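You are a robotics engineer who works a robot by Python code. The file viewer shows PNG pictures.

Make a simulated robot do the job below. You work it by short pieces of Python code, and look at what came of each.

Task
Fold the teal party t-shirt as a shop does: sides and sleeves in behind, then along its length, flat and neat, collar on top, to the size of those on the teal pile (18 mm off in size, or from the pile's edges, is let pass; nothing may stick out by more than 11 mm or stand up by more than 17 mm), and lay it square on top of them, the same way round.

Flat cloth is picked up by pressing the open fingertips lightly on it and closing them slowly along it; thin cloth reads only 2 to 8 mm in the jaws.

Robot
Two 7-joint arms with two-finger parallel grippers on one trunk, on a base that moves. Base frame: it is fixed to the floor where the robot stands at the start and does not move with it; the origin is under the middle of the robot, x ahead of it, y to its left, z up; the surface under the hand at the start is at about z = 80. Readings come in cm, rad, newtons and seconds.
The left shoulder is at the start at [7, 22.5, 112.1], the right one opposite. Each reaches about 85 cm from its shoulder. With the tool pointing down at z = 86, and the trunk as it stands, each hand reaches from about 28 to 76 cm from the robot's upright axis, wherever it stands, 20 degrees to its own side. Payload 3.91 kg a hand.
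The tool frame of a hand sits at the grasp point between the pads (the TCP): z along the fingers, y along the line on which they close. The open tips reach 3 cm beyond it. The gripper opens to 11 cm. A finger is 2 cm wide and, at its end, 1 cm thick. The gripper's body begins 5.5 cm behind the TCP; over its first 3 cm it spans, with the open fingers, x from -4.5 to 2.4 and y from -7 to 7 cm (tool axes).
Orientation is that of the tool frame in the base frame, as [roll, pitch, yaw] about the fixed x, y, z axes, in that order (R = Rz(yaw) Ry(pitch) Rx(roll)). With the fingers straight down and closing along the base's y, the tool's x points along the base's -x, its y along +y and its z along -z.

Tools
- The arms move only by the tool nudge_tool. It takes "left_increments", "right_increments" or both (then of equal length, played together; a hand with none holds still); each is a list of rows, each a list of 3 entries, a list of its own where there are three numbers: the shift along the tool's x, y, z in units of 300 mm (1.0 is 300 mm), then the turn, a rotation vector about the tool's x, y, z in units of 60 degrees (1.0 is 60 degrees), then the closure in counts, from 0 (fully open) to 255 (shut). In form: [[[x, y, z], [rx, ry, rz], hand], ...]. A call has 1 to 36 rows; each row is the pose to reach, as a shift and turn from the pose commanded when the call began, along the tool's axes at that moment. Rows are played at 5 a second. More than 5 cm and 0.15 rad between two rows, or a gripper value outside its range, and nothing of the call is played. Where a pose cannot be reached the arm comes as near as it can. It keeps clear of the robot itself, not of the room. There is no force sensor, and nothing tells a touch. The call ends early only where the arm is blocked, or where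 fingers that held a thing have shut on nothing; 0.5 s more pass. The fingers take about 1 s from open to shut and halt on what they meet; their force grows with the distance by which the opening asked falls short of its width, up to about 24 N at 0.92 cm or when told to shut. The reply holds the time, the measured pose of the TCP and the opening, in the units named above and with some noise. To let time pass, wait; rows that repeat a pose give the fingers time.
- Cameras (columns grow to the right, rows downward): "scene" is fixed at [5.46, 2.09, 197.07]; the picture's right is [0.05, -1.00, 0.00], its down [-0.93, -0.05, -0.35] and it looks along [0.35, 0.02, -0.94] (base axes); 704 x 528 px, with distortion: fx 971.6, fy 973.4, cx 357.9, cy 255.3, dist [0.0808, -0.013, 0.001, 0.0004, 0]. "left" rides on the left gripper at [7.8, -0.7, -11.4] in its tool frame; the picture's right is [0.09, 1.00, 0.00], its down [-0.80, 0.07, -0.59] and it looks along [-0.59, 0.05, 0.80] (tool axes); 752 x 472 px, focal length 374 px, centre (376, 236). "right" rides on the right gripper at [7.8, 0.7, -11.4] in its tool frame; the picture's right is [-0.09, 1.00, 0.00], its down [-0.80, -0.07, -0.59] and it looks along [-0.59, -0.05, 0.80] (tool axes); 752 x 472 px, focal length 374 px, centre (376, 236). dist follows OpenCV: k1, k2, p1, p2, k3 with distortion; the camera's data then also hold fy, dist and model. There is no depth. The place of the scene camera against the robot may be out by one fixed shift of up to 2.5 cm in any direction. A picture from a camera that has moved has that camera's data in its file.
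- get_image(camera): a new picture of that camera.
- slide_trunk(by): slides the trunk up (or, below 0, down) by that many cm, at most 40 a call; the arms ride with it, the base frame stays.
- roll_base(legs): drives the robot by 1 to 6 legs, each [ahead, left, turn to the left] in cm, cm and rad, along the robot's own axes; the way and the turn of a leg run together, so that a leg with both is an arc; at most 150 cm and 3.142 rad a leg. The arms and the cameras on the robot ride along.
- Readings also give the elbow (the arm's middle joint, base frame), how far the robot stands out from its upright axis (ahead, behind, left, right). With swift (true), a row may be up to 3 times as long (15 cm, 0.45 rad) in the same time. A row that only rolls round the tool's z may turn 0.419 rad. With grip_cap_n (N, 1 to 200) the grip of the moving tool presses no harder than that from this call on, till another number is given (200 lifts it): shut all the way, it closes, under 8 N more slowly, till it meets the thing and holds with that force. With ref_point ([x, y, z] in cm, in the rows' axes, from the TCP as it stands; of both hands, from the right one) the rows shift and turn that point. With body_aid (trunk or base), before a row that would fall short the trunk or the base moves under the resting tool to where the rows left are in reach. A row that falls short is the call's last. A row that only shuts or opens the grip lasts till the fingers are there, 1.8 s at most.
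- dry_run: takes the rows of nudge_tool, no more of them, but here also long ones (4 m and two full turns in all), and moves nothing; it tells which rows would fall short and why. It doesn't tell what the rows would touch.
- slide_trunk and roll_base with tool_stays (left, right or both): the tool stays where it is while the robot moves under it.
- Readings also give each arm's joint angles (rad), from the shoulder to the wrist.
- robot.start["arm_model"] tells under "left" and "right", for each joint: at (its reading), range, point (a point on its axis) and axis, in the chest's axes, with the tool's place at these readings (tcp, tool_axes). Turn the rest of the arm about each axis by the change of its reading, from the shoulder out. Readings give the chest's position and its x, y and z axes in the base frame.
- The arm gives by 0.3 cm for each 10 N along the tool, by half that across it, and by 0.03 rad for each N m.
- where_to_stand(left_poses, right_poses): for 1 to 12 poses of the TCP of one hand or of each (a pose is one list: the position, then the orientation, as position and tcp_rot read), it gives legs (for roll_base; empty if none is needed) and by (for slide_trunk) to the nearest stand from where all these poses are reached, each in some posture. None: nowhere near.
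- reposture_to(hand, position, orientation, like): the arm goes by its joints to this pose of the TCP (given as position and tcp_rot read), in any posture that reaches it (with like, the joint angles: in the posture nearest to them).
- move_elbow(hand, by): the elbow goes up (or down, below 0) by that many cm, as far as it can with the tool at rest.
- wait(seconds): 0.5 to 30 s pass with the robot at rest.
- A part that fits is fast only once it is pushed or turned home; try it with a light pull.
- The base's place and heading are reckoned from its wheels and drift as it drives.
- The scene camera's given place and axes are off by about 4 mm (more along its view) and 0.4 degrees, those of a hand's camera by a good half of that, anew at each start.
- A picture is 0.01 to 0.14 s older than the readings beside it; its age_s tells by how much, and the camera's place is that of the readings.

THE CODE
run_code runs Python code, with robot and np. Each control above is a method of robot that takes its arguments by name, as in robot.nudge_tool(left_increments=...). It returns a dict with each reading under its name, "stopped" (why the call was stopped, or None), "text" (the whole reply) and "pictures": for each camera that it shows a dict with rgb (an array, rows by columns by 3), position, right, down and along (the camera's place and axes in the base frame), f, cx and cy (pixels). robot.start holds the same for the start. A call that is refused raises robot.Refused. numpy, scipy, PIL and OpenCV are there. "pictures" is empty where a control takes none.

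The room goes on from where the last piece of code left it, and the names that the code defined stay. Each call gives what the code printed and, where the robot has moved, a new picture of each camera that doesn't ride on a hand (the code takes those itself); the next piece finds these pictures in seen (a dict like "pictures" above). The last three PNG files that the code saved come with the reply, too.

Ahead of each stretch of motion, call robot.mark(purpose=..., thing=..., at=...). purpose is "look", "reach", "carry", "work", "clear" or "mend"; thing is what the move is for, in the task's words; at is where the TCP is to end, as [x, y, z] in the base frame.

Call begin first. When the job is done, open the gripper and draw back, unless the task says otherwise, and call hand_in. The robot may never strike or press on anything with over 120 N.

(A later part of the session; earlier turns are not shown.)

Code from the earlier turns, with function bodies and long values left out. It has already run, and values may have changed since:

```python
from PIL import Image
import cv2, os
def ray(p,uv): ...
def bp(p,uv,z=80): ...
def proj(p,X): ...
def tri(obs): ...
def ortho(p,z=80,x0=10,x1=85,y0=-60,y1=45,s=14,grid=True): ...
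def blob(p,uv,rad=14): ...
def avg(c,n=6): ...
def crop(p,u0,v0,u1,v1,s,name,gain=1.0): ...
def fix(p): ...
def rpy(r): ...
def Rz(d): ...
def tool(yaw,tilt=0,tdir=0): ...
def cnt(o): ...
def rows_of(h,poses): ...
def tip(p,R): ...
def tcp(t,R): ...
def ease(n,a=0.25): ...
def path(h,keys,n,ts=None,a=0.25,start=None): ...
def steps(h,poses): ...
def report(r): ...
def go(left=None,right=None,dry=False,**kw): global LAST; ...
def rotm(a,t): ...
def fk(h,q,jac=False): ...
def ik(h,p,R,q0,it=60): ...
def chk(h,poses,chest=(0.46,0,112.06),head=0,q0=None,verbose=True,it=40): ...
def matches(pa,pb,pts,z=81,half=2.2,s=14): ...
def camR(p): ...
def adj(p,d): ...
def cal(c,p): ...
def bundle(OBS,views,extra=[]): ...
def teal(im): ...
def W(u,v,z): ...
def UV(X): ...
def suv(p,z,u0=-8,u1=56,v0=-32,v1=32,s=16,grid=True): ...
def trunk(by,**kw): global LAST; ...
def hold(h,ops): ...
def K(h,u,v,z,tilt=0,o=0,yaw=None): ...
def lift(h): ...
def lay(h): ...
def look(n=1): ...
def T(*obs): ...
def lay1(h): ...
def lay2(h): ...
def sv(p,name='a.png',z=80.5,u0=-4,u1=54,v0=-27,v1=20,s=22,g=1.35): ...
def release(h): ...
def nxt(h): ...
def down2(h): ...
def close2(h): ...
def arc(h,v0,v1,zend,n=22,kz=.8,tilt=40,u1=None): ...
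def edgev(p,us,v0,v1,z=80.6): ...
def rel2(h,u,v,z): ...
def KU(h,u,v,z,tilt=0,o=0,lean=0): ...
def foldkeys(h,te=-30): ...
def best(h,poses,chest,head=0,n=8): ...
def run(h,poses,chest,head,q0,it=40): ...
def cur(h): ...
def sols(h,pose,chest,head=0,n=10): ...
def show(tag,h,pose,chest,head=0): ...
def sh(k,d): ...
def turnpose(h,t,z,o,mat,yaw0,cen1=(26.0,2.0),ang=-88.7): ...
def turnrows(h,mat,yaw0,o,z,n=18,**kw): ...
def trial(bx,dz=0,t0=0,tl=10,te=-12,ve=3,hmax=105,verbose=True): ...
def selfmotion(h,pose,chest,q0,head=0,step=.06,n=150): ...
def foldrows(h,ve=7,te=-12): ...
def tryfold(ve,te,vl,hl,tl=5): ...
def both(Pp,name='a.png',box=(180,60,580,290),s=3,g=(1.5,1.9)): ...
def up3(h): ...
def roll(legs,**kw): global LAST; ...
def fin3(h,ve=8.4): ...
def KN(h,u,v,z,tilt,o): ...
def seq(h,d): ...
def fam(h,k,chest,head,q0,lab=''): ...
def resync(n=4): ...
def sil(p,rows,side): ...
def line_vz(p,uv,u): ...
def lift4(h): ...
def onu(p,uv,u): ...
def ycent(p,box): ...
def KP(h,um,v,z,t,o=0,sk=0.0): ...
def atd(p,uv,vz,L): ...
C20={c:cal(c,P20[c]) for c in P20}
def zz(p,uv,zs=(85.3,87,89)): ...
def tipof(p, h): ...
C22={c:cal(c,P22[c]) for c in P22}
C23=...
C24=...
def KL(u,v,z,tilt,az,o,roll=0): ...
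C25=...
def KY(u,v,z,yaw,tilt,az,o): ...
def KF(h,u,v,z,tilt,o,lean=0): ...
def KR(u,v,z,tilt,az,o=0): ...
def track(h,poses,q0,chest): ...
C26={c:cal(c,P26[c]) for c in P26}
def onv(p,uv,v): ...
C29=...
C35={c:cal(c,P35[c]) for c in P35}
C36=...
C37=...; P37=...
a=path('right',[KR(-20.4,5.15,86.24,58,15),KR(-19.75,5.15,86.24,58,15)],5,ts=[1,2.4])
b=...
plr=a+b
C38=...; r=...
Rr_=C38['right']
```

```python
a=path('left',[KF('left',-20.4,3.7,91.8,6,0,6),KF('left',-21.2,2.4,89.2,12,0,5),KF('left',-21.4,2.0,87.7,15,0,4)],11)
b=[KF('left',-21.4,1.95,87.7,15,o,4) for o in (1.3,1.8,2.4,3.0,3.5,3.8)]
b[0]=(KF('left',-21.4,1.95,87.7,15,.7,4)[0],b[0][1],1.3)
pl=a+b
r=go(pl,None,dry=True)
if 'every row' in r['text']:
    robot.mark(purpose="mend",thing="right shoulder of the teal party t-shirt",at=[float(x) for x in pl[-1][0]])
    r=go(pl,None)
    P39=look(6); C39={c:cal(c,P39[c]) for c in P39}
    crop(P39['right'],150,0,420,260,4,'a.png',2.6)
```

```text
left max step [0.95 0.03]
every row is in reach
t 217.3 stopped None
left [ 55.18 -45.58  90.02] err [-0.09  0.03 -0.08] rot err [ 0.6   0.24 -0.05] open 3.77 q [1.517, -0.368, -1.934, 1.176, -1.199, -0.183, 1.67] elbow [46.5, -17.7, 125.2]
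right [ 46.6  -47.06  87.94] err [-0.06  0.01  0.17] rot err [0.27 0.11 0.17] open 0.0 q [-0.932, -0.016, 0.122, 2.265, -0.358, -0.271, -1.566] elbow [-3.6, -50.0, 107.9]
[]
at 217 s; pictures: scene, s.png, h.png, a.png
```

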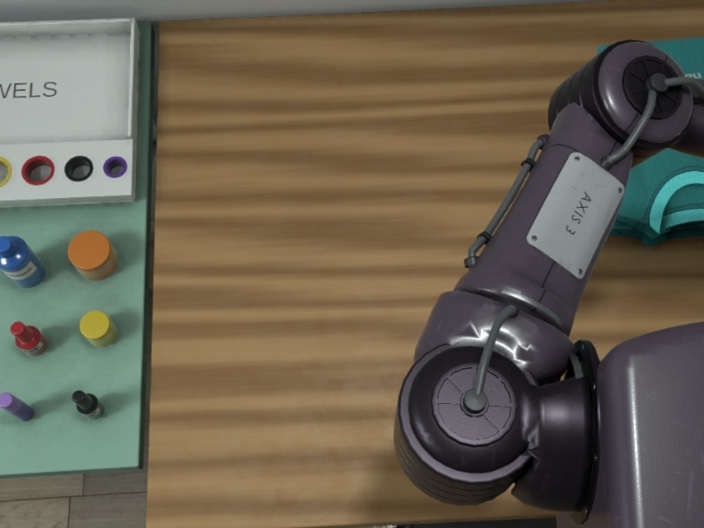

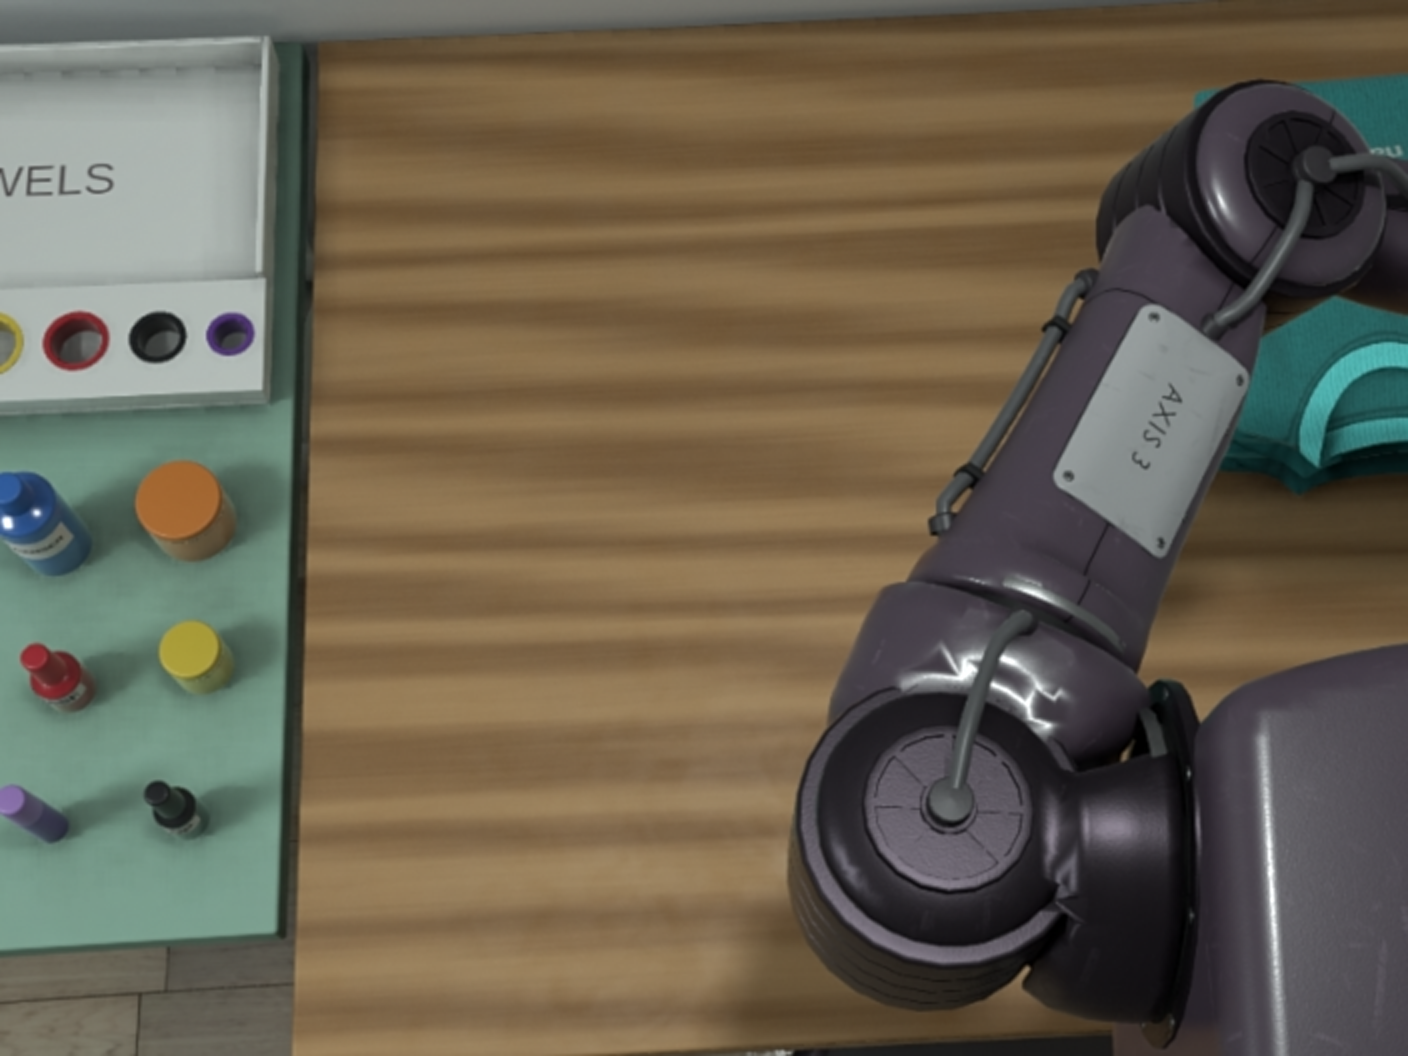

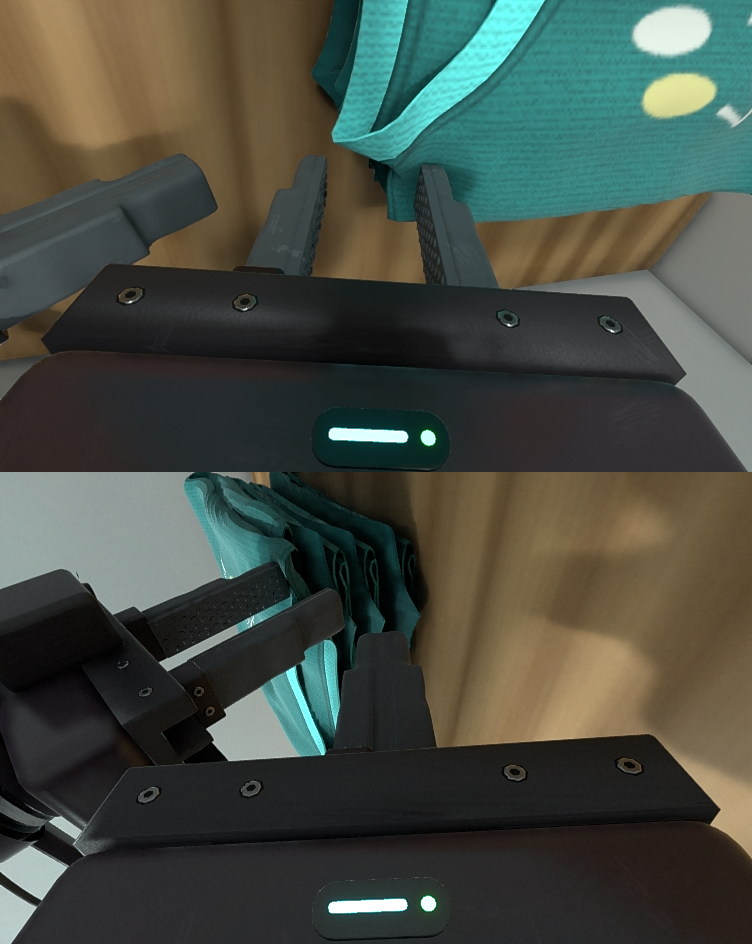

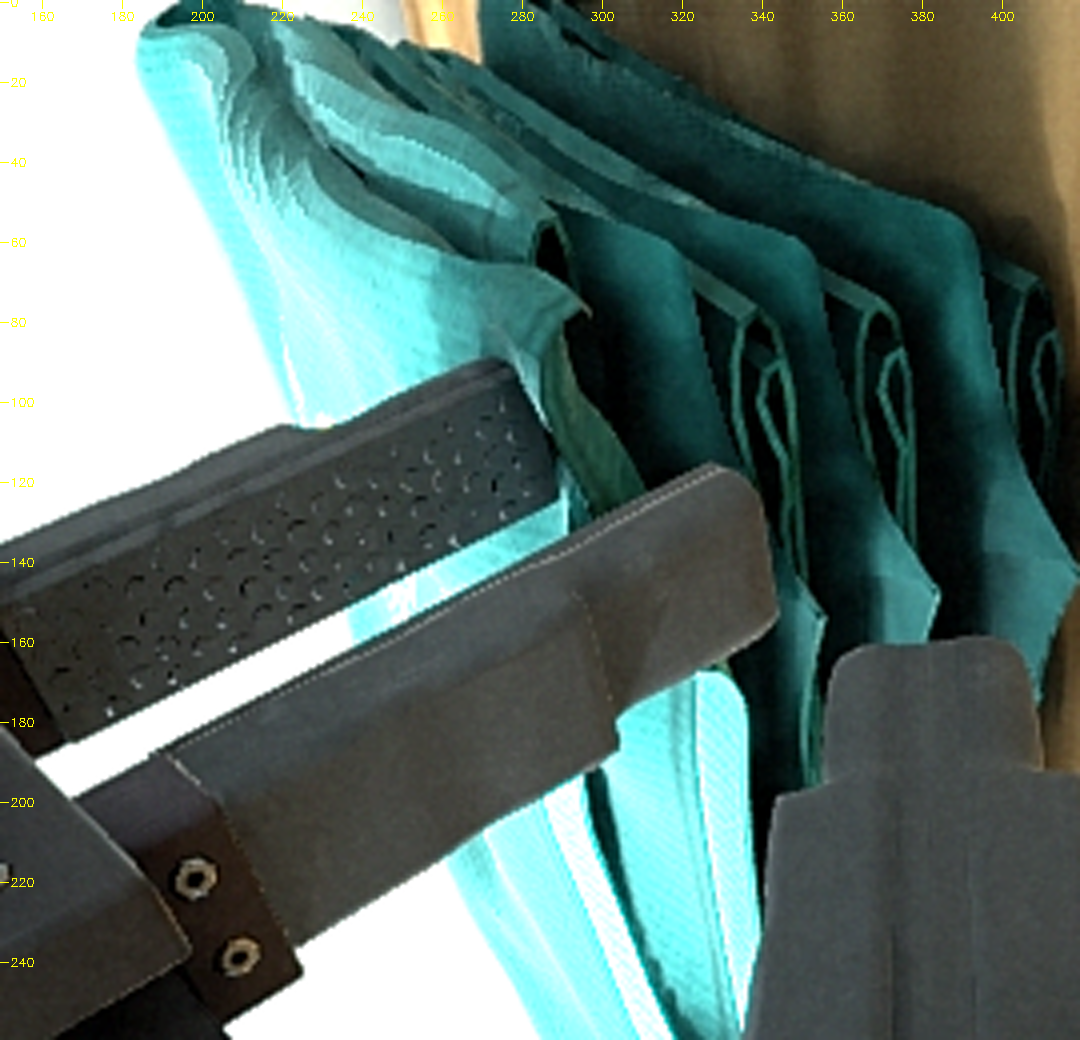

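```python
crop(P39['left'],300,90,480,250,6,'b.png',2.2)
crop(P39['right'],250,40,350,180,8,'a.png',3.2)
L,Rr_=C39['left'],C39['right']
for uv in ((332,140),(384,163),(390,190),(389,217),(430,222)): print(uv,zz(L,uv,(86.8,87.6)))
```

```text
(332, 140) [array([-19.5,  -1.8,  86.8]), array([-19.1,  -1.9,  87.6])]
(384, 163) [array([-20.6,   0.5,  86.8]), array([-20.2,   0.2,  87.6])]
(390, 190) [array([-22. ,   1. ,  86.8]), array([-21.5,   0.7,  87.6])]
(389, 217) [array([-23.6,   1.1,  86.8]), array([-23. ,   0.8,  87.6])]
(430, 222) [array([-24.1,   3.4,  86.8]), array([-23.4,   2.9,  87.6])]
at 217 s; pictures: b.png, a.png
```

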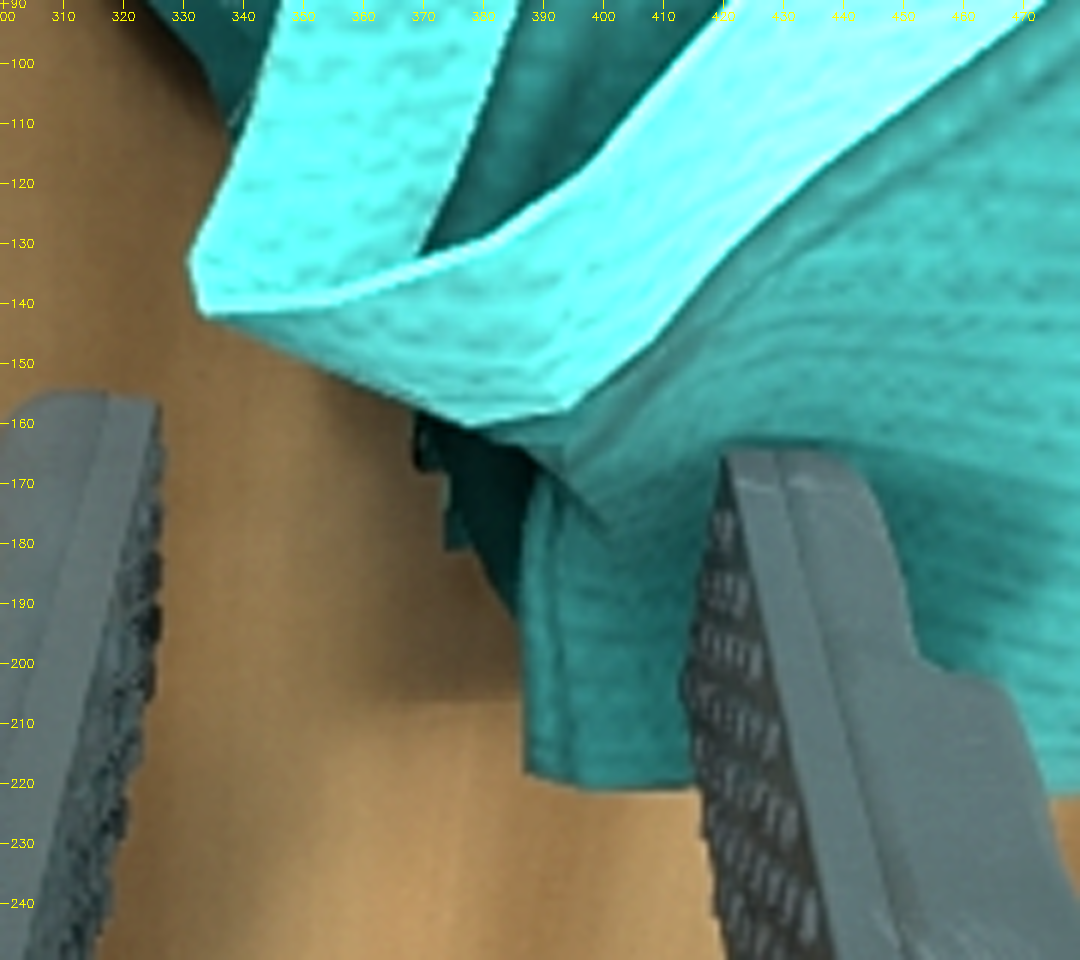

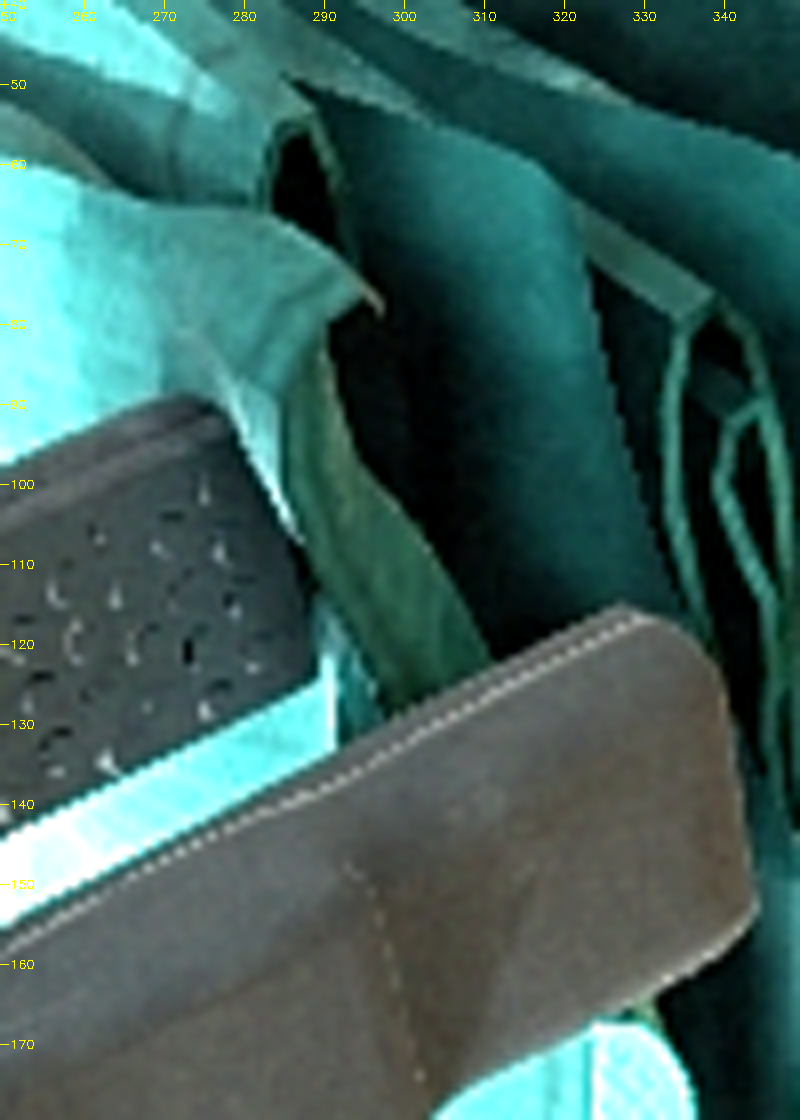

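```python
a=path('left',[KF('left',-21.2,1.2,87.5,11,3.4,4),KF('left',-21.2,-0.7,87.3,5,2.2,4)],7)
b=path('left',[KF('left',-21.0,-0.8,89.3,4,2.2,4),KF('left',-17.5,2.5,94.5,5,3.5,3),KF('left',-9.5,9.5,98.5,8,6,0)],13,ts=[1.3,3.6,7],start=a[-1])
pl=a+b
r=go(pl,None,dry=True)
if 'every row' in r['text']:
    robot.mark(purpose="mend",thing="right shoulder of the teal party t-shirt",at=[float(x) for x in a[-1][0]])
    r=go(pl,None)
    P40=look(8); C40={c:cal(c,P40[c]) for c in P40}
    crop(P40['right'],150,0,420,285,4,'a.png',2.0)
```

```text
left max step [2.29 0.03]
every row is in reach
t 221.9 stopped None
left [ 60.78 -33.25 101.1 ] err [-0.06  0.01  0.05] rot err [ 0.13  0.42 -0.03] open 5.88 q [1.874, -0.016, -1.95, 1.466, -1.223, 0.206, 1.581] elbow [48.0, -7.5, 135.7]
right [ 46.6  -47.05  87.94] err [-0.06  0.02  0.17] rot err [0.21 0.09 0.17] open 0.0 q [-0.932, -0.016, 0.126, 2.264, -0.36, -0.269, -1.564] elbow [-3.6, -50.0, 108.0]
[]
at 222 s; pictures: scene, s.png, h.png, a.png
```

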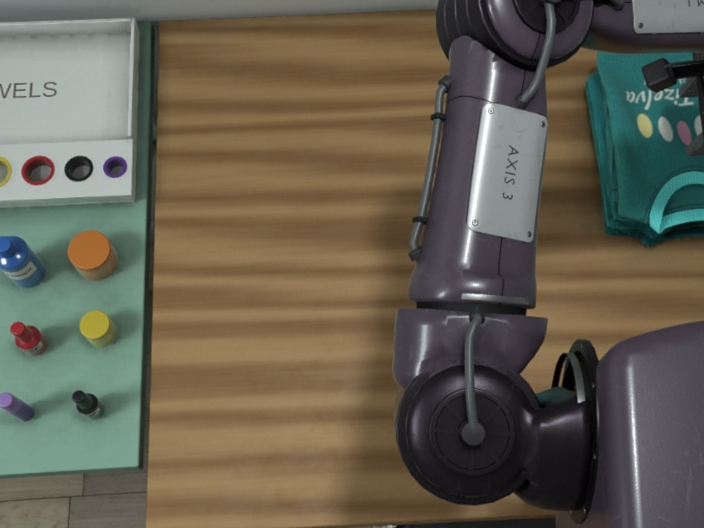

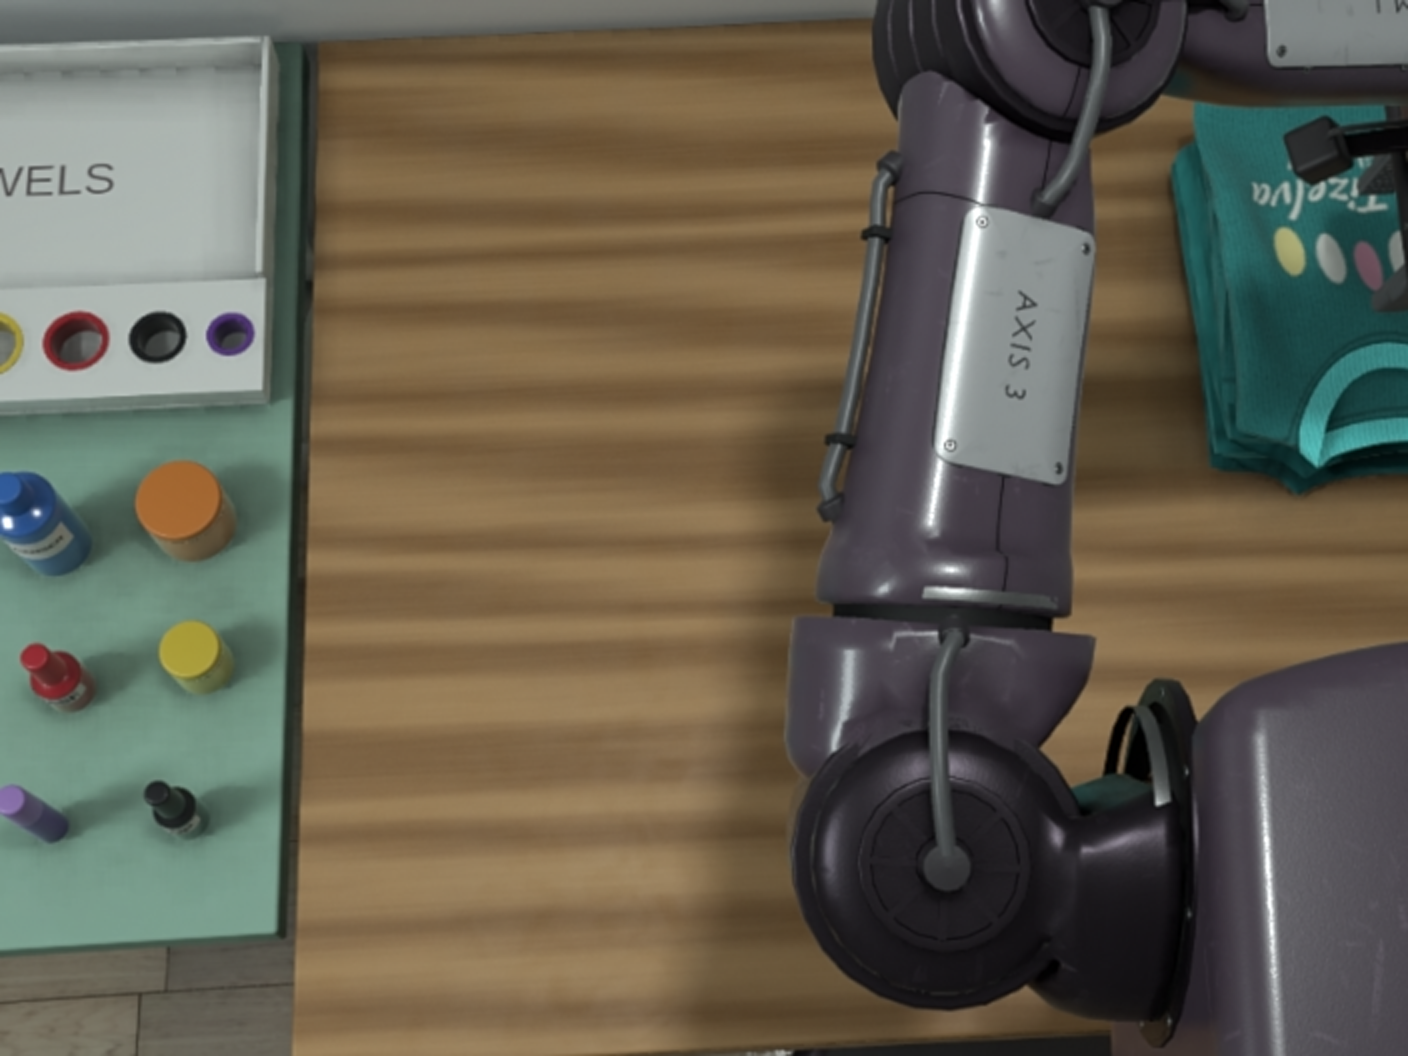

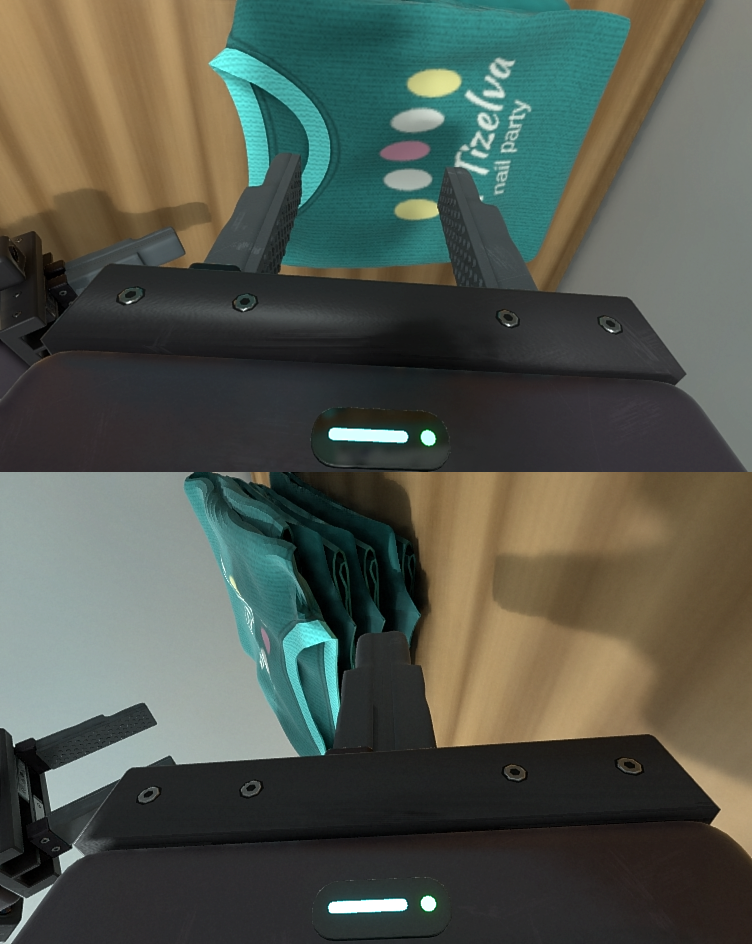

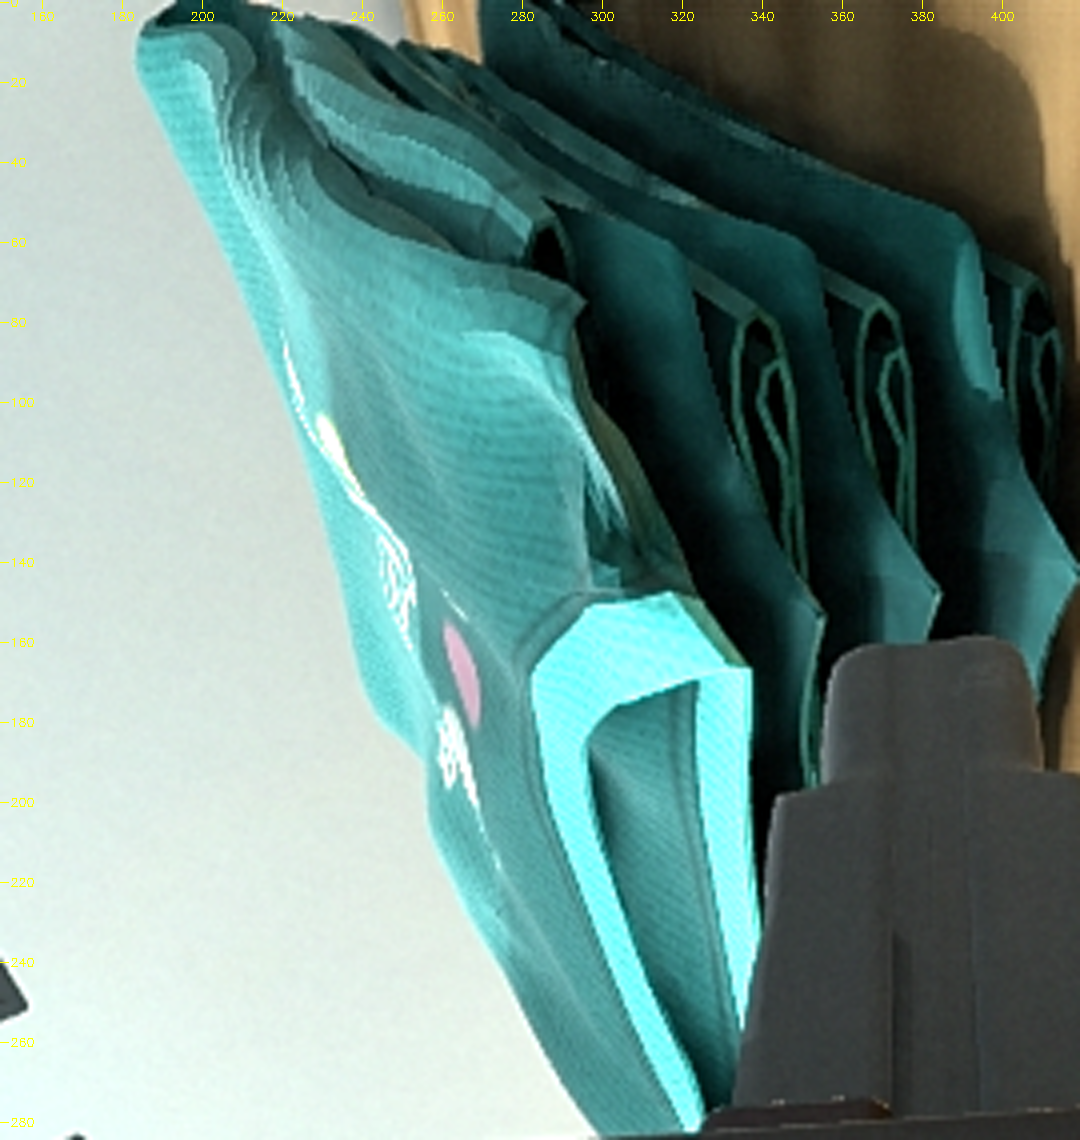

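```python
L,Rr_,S_=C40['left'],C40['right'],C40['scene']
for uv in ((184,12),(197,45),(217,90),(230,125),(238,165)): print('fold',uv,[onv(Rr_,uv,v) for v in (22.8,23.6)])
for uv in ((257,195),(265,220),(280,255),(298,283)): print('left side',uv,[onu(Rr_,uv,u).round(2) for u in (-4.5,-6)])
print('pink',end=' ');T((L,(404.5,151)),(Rr_,(265,168)))
print('yellow R',end=' ');T((L,(417,210)),(Rr_,(232,111)))
print('collar front mid',end=' ');T((L,(330,147)),(Rr_,(289,212)))
for uv in ((283,167),(295,148),(337,166),(295,75)): print('collar',uv,[onv(Rr_,uv,v) for v in (-2.3,0.5,2.5)])
print('hem tip',[onv(Rr_,(286,51),v) for v in (3.0,3.3,3.7)])
for uv in ((209,63),(630,18),(600,90),(570,170),(535,258),(450,262),(380,266),(300,266)): print('L',uv,zz(L,uv,(86.3,87.5,88.4)))
Image.fromarray(suv(L,88.0,-28,2,-6,28,26)).save('b.png')
Image.fromarray(suv(S_,87.5,-20,4,-8,28,24)).save('c.png')
```

```text
fold (184, 12) [array([-22.01,  22.8 ,  89.17]), array([-21.84,  23.6 ,  89.09])]
fold (197, 45) [array([-19.26,  22.8 ,  89.  ]), array([-19.03,  23.6 ,  88.91])]
fold (217, 90) [array([-14.87,  22.8 ,  88.51]), array([-14.56,  23.6 ,  88.41])]
fold (230, 125) [array([-10.92,  22.8 ,  88.32]), array([-10.53,  23.6 ,  88.22])]
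fold (238, 165) [array([-5.9 , 22.8 , 88.82]), array([-5.41, 23.6 , 88.73])]
left side (257, 195) [array([-4.5 , 17.92, 88.39]), array([-6.  , 15.87, 88.67])]
left side (265, 220) [array([-4.5 , 13.32, 88.97]), array([-6.  , 11.54, 89.22])]
left side (280, 255) [array([-4.5 ,  7.7 , 89.35]), array([-6.  ,  6.24, 89.57])]
left side (298, 283) [array([-4.5 ,  3.62, 89.14]), array([-6.  ,  2.39, 89.38])]
pink uvz [-12.43  10.33] 88.09 [array([0.4, 0.6]), array([0.5, 0.4])]
yellow R uvz [-17.07  11.86] 88.99 [array([1.6, 3.6]), array([3.4, 2.6])]
collar front mid uvz [-11.9    4.86] 88.32 [array([-2.8, -3.5]), array([-2.5, -2.9])]
collar (283, 167) [array([-20.42,  -2.3 ,  89.56]), array([-18.56,   0.5 ,  88.9 ]), array([-17.23,   2.5 ,  88.42])]
collar (295, 148) [array([-21.24,  -2.3 ,  88.78]), array([-19.52,   0.5 ,  87.98]), array([-18.3 ,   2.5 ,  87.41])]
collar (337, 166) [array([-19.46,  -2.3 ,  86.69]), array([-17.43,   0.5 ,  85.52]), array([-15.98,   2.5 ,  84.68])]
collar (295, 75) [array([-24.61,  -2.3 ,  88.18]), array([-23.49,   0.5 ,  87.28]), array([-22.69,   2.5 ,  86.63])]
hem tip [array([-23.84,   3.  ,  86.75]), array([-23.74,   3.3 ,  86.65]), array([-23.61,   3.7 ,  86.53])]
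L (209, 63) [array([-7.7, -2.3, 86.3]), array([-7.5, -2. , 87.5]), array([-7.3, -1.8, 88.4])]
L (630, 18) [array([-3.4, 24.8, 86.3]), array([-3.3, 23.8, 87.5]), array([-3.2, 23.1, 88.4])]
L (600, 90) [array([-8. , 24.9, 86.3]), array([-7.7, 23.9, 87.5]), array([-7.5, 23.2, 88.4])]
L (570, 170) [array([-14.5,  25.2,  86.3]), array([-13.9,  24.3,  87.5]), array([-13.5,  23.5,  88.4])]
L (535, 258) [array([-24.1,  25.6,  86.3]), array([-23.1,  24.6,  87.5]), array([-22.3,  23.8,  88.4])]
L (450, 262) [array([-24.4,  16.8,  86.3]), array([-23.3,  16.2,  87.5]), array([-22.6,  15.7,  88.4])]
L (380, 266) [array([-24.7,  10. ,  86.3]), array([-23.6,   9.7,  87.5]), array([-22.8,   9.5,  88.4])]
L (300, 266) [array([-24.4,   2.6,  86.3]), array([-23.4,   2.7,  87.5]), array([-22.6,   2.7,  88.4])]
at 222 s; pictures: b.png, c.png
```

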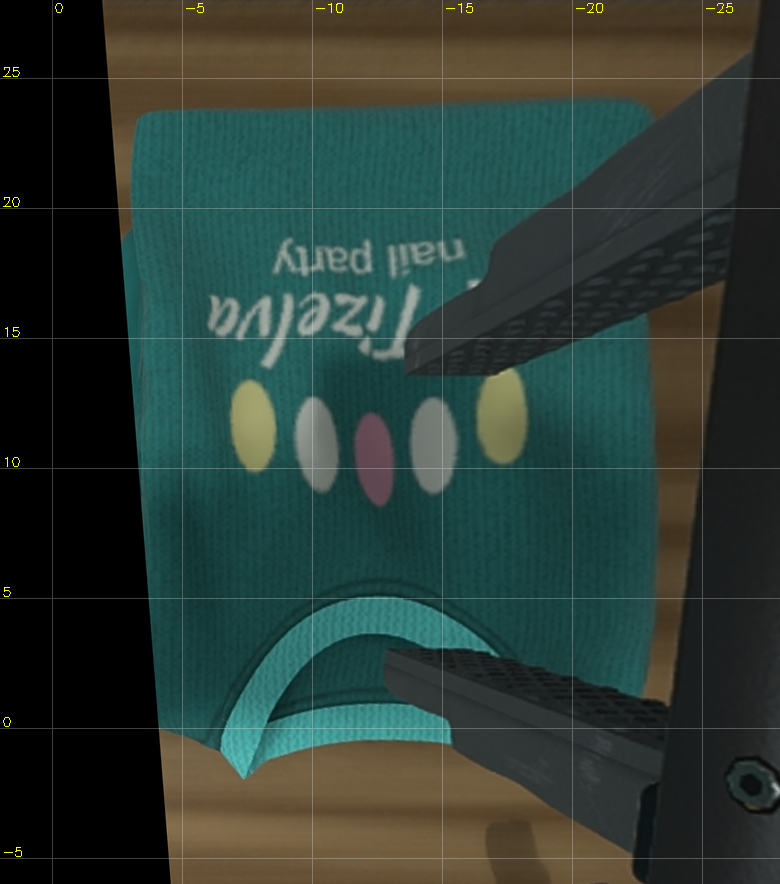

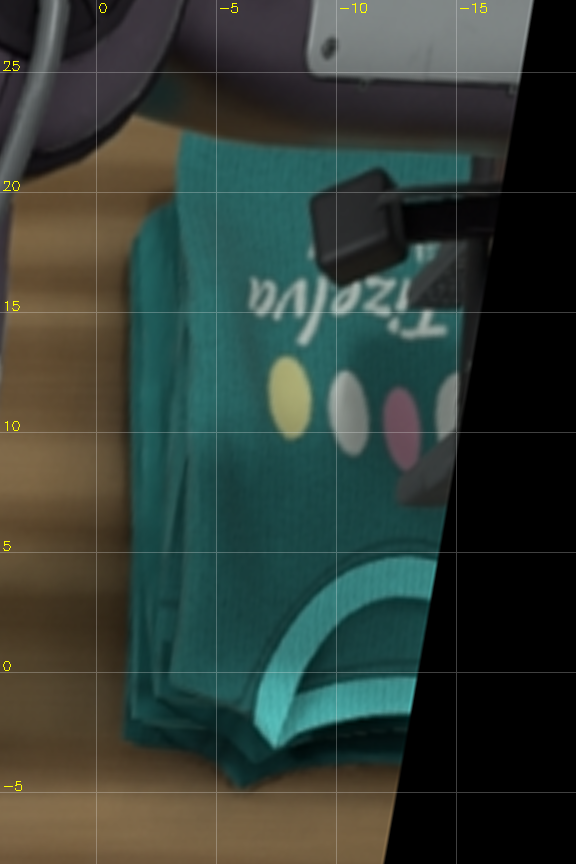

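```python
def sil(p,rows):
    im=p['rgb'].astype(float);g=im[...,1]-im[...,0];s=im.sum(2)+1;m=g/s
    out=[]
    for y in rows:
        x0=170;r_=cv2.GaussianBlur(m[y-1:y+2,x0:335].astype(np.float32),(3,3),0)[1]
        i=np.argmax(r_>.1);x=x0+i-1+(.1-r_[i-1])/(r_[i]-r_[i-1]+1e-9);out.append((x,y))
    return out
rowsL=range(195,281,10)
for uv in sil(P40['right'],rowsL): print(np.round(uv,1),onu(C40['right'],uv,-4.7).round(2))
a=path('left',[K('left',-5.6,7.8,93,3,5),K('left',-4.7,7.4,89.8,1,4.5),K('left',-4.7,7.4,87.3,0,4.5)],13,ts=[3,5,7.2])
b=path('left',[K('left',-4.7,7.4,90.5,0,4.5),K('left',-4.7,8.5,93,2,4.5)],6,start=a[-1])
pl=a+[a[-1]]*2+b
r=go(pl,None,dry=True)
```

```text
[256.5 195. ] [-4.7  17.67 88.47]
[256.9 205. ] [-4.7  15.92 88.97]
[260.5 215. ] [-4.7  14.1  89.16]
[265.2 225. ] [-4.7  12.32 89.24]
[270.8 235. ] [-4.7  10.59 89.23]
[277. 245.] [-4.7   8.93 89.17]
[282.1 255. ] [-4.7   7.41 89.21]
[287.4 265. ] [-4.7   5.95 89.22]
[293.5 275. ] [-4.7   4.52 89.18]
left max step [1.56 0.02]
every row is in reach
at 222 s; pictures: scene
```

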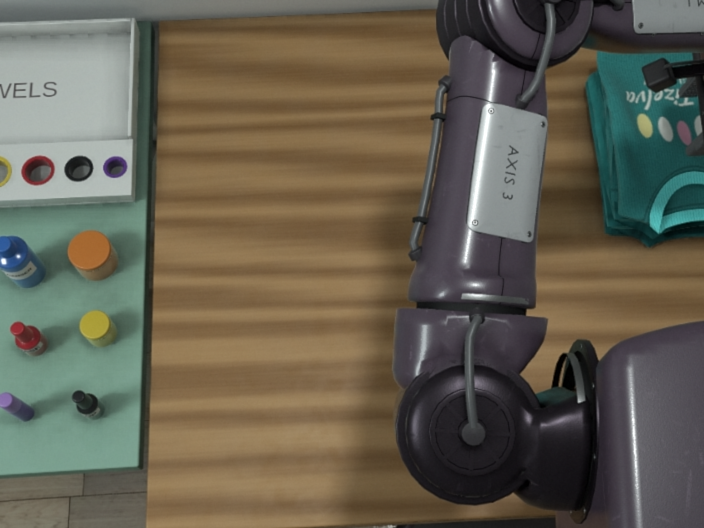

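```python
a=path('left',[K('left',-5.6,9.2,93,3,5.8),K('left',-4.7,9.1,89.8,1,5.8),K('left',-4.7,9.1,87.3,0,5.8)],13,ts=[3,5,7.2])
robot.mark(purpose="work",thing="left side fold of the teal party t-shirt",at=[float(x) for x in a[-1][0]])
r=go(a,None)
P41=look(3); C41={c:cal(c,P41[c]) for c in P41}
b=path('left',[K('left',-4.7,9.1,90.5,0,5.8),K('left',-4.7,10.5,94,4,5.8)],7)
r=go(b,None)
P42=look(6); C42={c:cal(c,P42[c]) for c in P42}
for uv in sil(P42['right'],rowsL): print(np.round(uv,1),onu(C42['right'],uv,-4.7).round(2))
Image.fromarray(np.hstack([cv2.resize(np.clip(Pp['right']['rgb'][120:290,200:350].astype(float)*1.8,0,255).astype(np.uint8),None,fx=3,fy=3,interpolation=cv2.INTER_CUBIC) for Pp in (P40,P41,P42)])).save('a.png')
```

```text
t 225.2 stopped None
left [ 63.24 -28.16  90.4 ] err [-0.09  0.02  0.1 ] rot err [ 0.58 -0.03 -0.09] open 5.86 q [1.67, 0.021, -2.11, 1.276, -1.087, 0.241, 1.382] elbow [49.2, -6.2, 129.4]
right [ 46.6  -47.03  87.94] err [-0.06  0.04  0.17] rot err [0.21 0.09 0.17] open 0.0 q [-0.932, -0.016, 0.126, 2.264, -0.36, -0.269, -1.564] elbow [-3.6, -50.0, 108.0]
[]
t 227.5 stopped None
left [ 64.44 -28.07  97.05] err [-0.08 -0.    0.06] rot err [ 0.14  0.31 -0.03] open 5.88 q [1.794, 0.073, -2.035, 1.367, -1.164, 0.241, 1.403] elbow [48.7, -4.7, 133.2]
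right [ 46.61 -47.03  87.95] err [-0.05  0.04  0.18] rot err [0.21 0.09 0.17] open 0.0 q [-0.932, -0.016, 0.126, 2.264, -0.36, -0.269, -1.564] elbow [-3.6, -50.0, 108.0]
[]
[257. 195.] [-4.7  17.63 88.44]
[258.4 205. ] [-4.7  15.82 88.84]
[262.5 215. ] [-4.7  13.98 88.99]
[270.6 225. ] [-4.7  12.02 88.76]
[275.7 235. ] [-4.7  10.33 88.81]
[280.5 245. ] [-4.7   8.74 88.88]
[286.8 255. ] [-4.7   7.16 88.83]
[296. 265.] [-4.7   5.52 88.54]
[302.7 275. ] [-4.7   4.09 88.47]
at 227 s; pictures: scene, s.png, h.png, a.png
```

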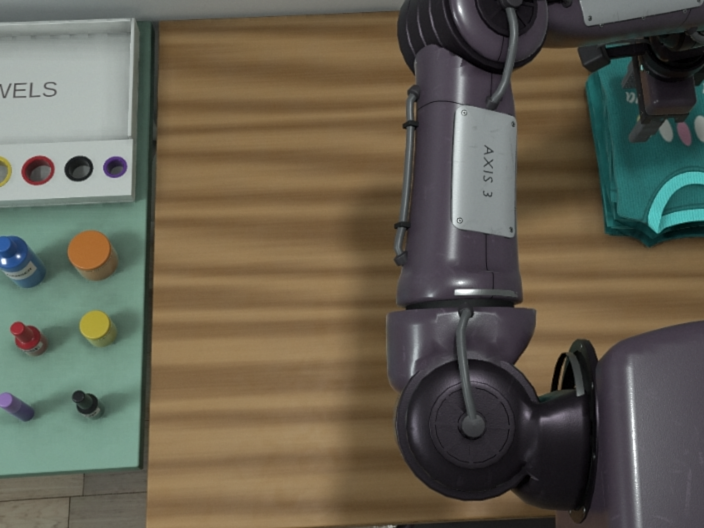

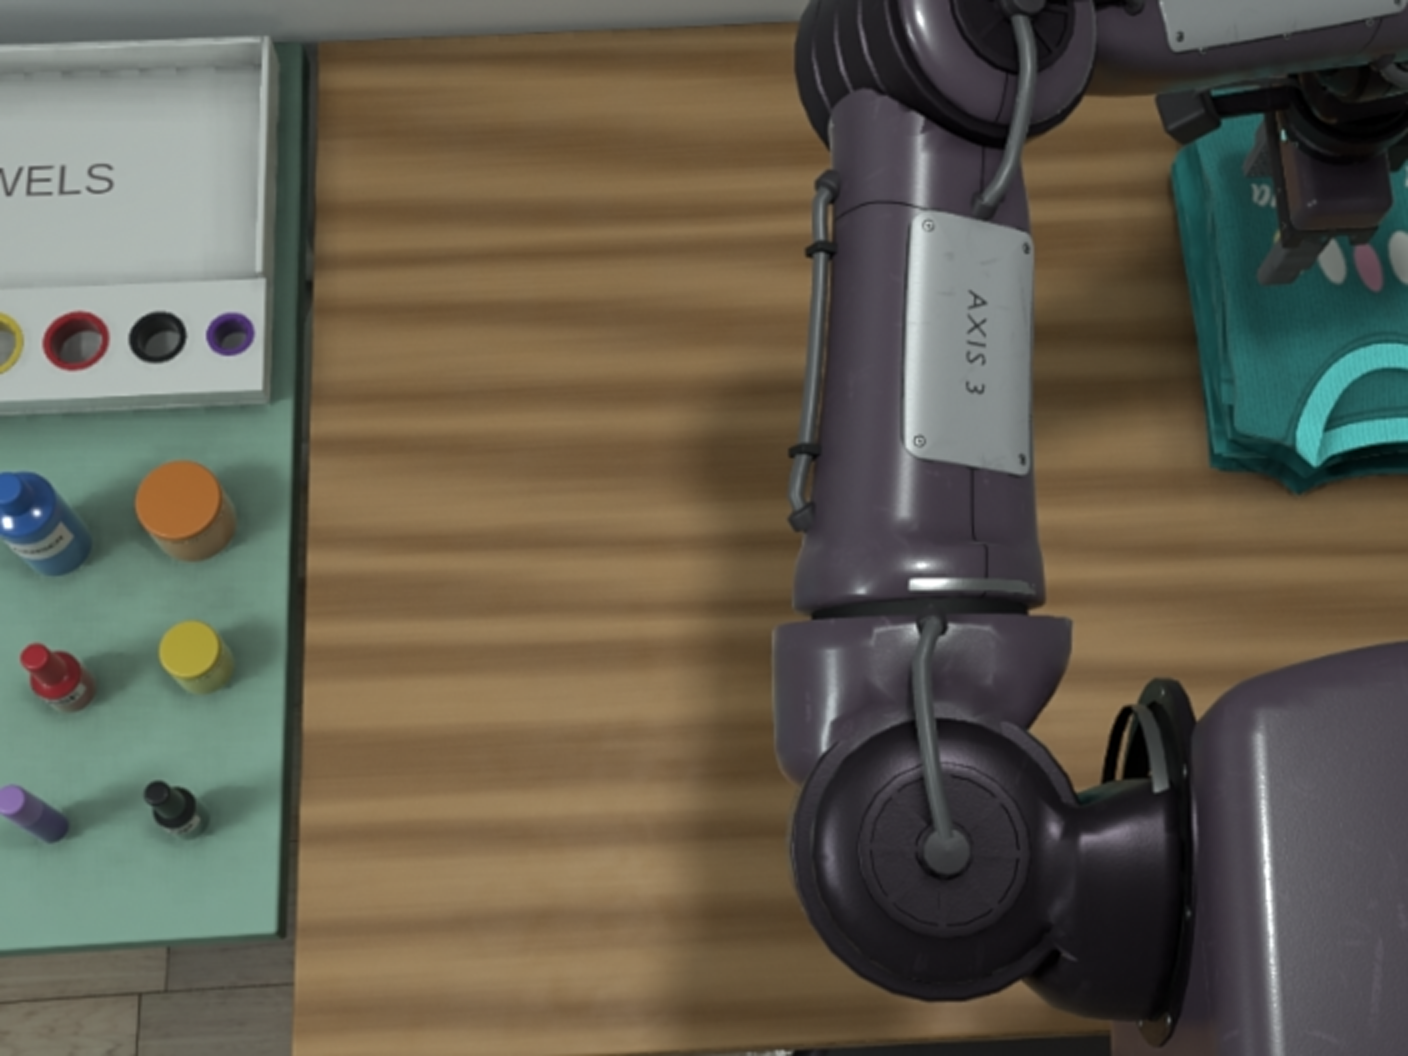

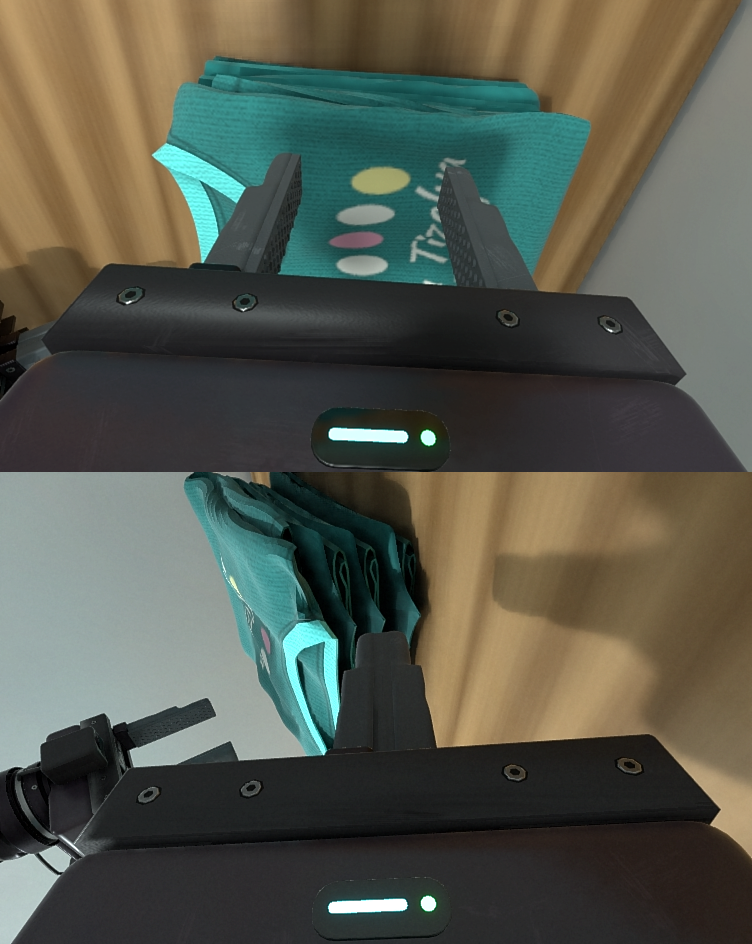

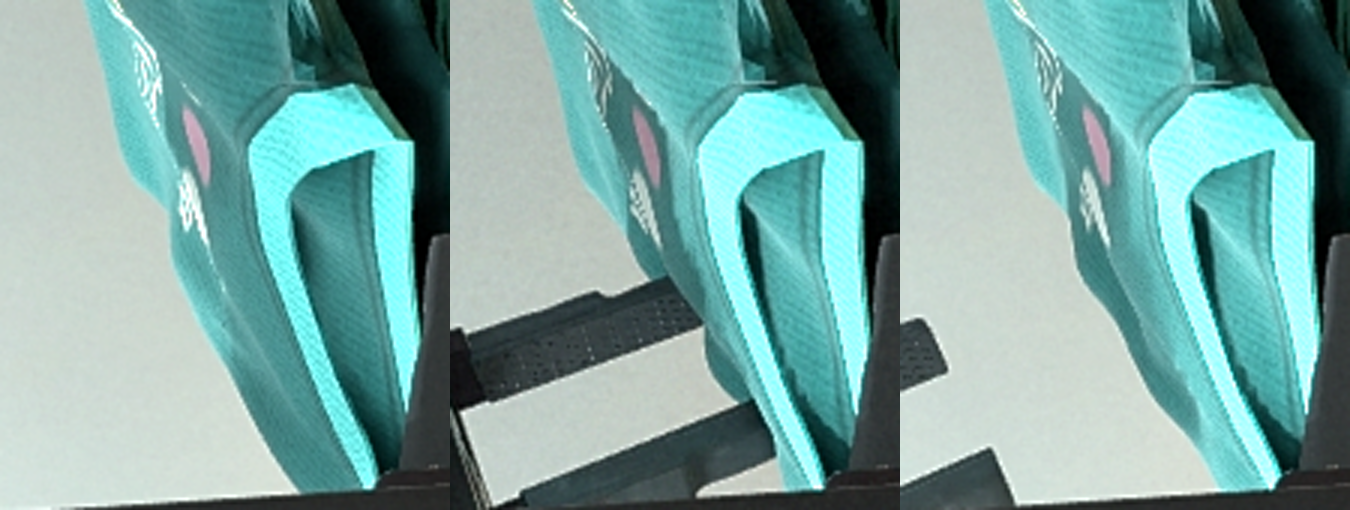

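```python
print('pile top tip R',end=' ');T((C26['right'],(356,160)),(C36['right'],(367.5,131)),(C35['right'],(510,195)),(C29['left'],(259.5,85)))
print('pile mid tip R',end=' ');T((C26['right'],(384,154)),(C36['right'],(403.5,128)),(C29['left'],(262,54)))
print('pile bottom tip R',end=' ');T((C26['right'],(417,149)),(C35['right'],(590,178)),(C25['right'],(612,176)))
print('mine tip R',end=' ');T((C26['right'],(345,178)),(C26['left'],(300,103)))
print('mine tip L',end=' ');T((C42['left'],(152,154)),(C40['left'],(209,63)),(C25['left'],(204,119)))
def edge(p,y,x0,x1,dirn):
    im=p['rgb'].astype(float);m=(im[...,1]-im[...,0])/(im.sum(2)+1);r_=m[y-1:y+2].mean(0)
    xs=np.arange(x0,x1)[::dirn];v=r_[xs];th=(np.median(v[:4])+np.max(v))/2;i=np.argmax(v>th)
    return xs[i-1]+(xs[i]-xs[i-1])*(th-v[i-1])/(v[i]-v[i-1])
def tang(nm,p,y,x0,x1,dirn,z):
    x=edge(p,y,x0,x1,dirn);X=bp(p,(x,y),z);o=np.array(p['position']);U=UV(X)[0];a=np.degrees(np.arctan2(U[1]-UV(o)[0,1],o[2]-z))
    print(nm,round(x,1),y,'u %.1f v %.2f at z %.1f incl %.0f'%(U[0],U[1],z,a))
for y in (120,140,155): tang('pile R22',C22['right'],y,330,352,1,84.7)
for y in (135,150): tang('pile L22',C22['left'],y,404,428,-1,84.7)
for y in (150,156): tang('pile L23',C23['left'],y,384,405,-1,84.7)
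for y in (70,95): tang('pile R20',C20['right'],y,380,405,1,84.7)
for y in (90,120): tang('pile L20',C20['left'],y,348,375,-1,84.7)
for y in (150,180,220,260): tang('mine R24',C24['right'],y,368,405,1,87.6)
for y in (155,200,260): tang('mine L24',C24['left'],y,355,385,-1,87.6)
for y,x in ((30,627),(90,601),(170,571),(240,544)): tang('mine L40',C40['left'],y,x-12,x+12,-1,87.6)
for y,x in ((130,589),(190,567),(260,540)): tang('mine L42',C42['left'],y,x-12,x+12,-1,87.6)
```

```text
pile top tip R uvz [-19.12  -1.18] 85.0 [array([-0.2, -0.3]), array([-0.2,  1.1]), array([ 0.9, -0.6]), array([0.2, 0.1])]
pile mid tip R uvz [-18.47  -1.1 ] 82.83 [array([1.2, 3.2]), array([2.3, 4.8]), array([5.2, 7.2])]
pile bottom tip R uvz [-18.78  -1.83] 80.87 [array([0.3, 0.7]), array([-1.1, -1.9]), array([0.8, 0.4])]
mine tip R uvz [-19.14  -2.42] 86.42 [array([0. , 0.1]), array([0. , 0.1])]
mine tip L uvz [-7.71 -2.31] 86.28 [array([1. , 1.3]), array([ 0.4, -0.7]), array([-1.3, -0.6])]
pile R22 341.3 120 u -21.2 v 22.90 at z 84.7 incl 19
pile R22 341.0 140 u -20.0 v 23.10 at z 84.7 incl 20
pile R22 342.1 155 u -19.1 v 23.18 at z 84.7 incl 20
pile L22 412.7 135 u -4.7 v 22.59 at z 84.7 incl 20
pile L22 415.1 150 u -5.6 v 22.87 at z 84.7 incl 21
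pile L23 391.3 150 u -4.3 v 22.53 at z 84.7 incl 8
pile L23 391.8 156 u -4.6 v 22.58 at z 84.7 incl 8
pile R20 392.4 70 u -20.8 v 23.40 at z 84.7 incl 42
pile R20 392.4 95 u -18.7 v 23.58 at z 84.7 incl 42
pile L20 360.5 90 u -5.6 v 23.21 at z 84.7 incl 43
pile L20 360.8 120 u -8.2 v 23.45 at z 84.7 incl 43
mine R24 383.9 150 u -21.4 v 24.03 at z 87.6 incl 23
mine R24 381.9 180 u -19.8 v 24.27 at z 87.6 incl 24
mine R24 385.3 220 u -17.4 v 24.29 at z 87.6 incl 24
mine R24 389.9 260 u -14.7 v 24.24 at z 87.6 incl 24
mine L24 368.4 155 u -4.0 v 23.47 at z 87.6 incl 23
mine L24 369.6 200 u -6.3 v 23.73 at z 87.6 incl 24
mine L24 367.7 260 u -10.2 v 23.95 at z 87.6 incl 25
mine L40 628.4 30 u -3.9 v 24.01 at z 87.6 incl 39
mine L40 603.5 90 u -7.7 v 24.08 at z 87.6 incl 39
mine L40 570.4 170 u -13.9 v 24.21 at z 87.6 incl 39
mine L40 542.8 240 u -20.9 v 24.50 at z 87.6 incl 40
mine L42 589.6 130 u -4.0 v 23.75 at z 87.6 incl 36
mine L42 566.0 190 u -8.1 v 23.94 at z 87.6 incl 36
mine L42 537.6 260 u -14.1 v 24.15 at z 87.6 incl 36
at 227 s; pictures: none, as the robot has not moved
```

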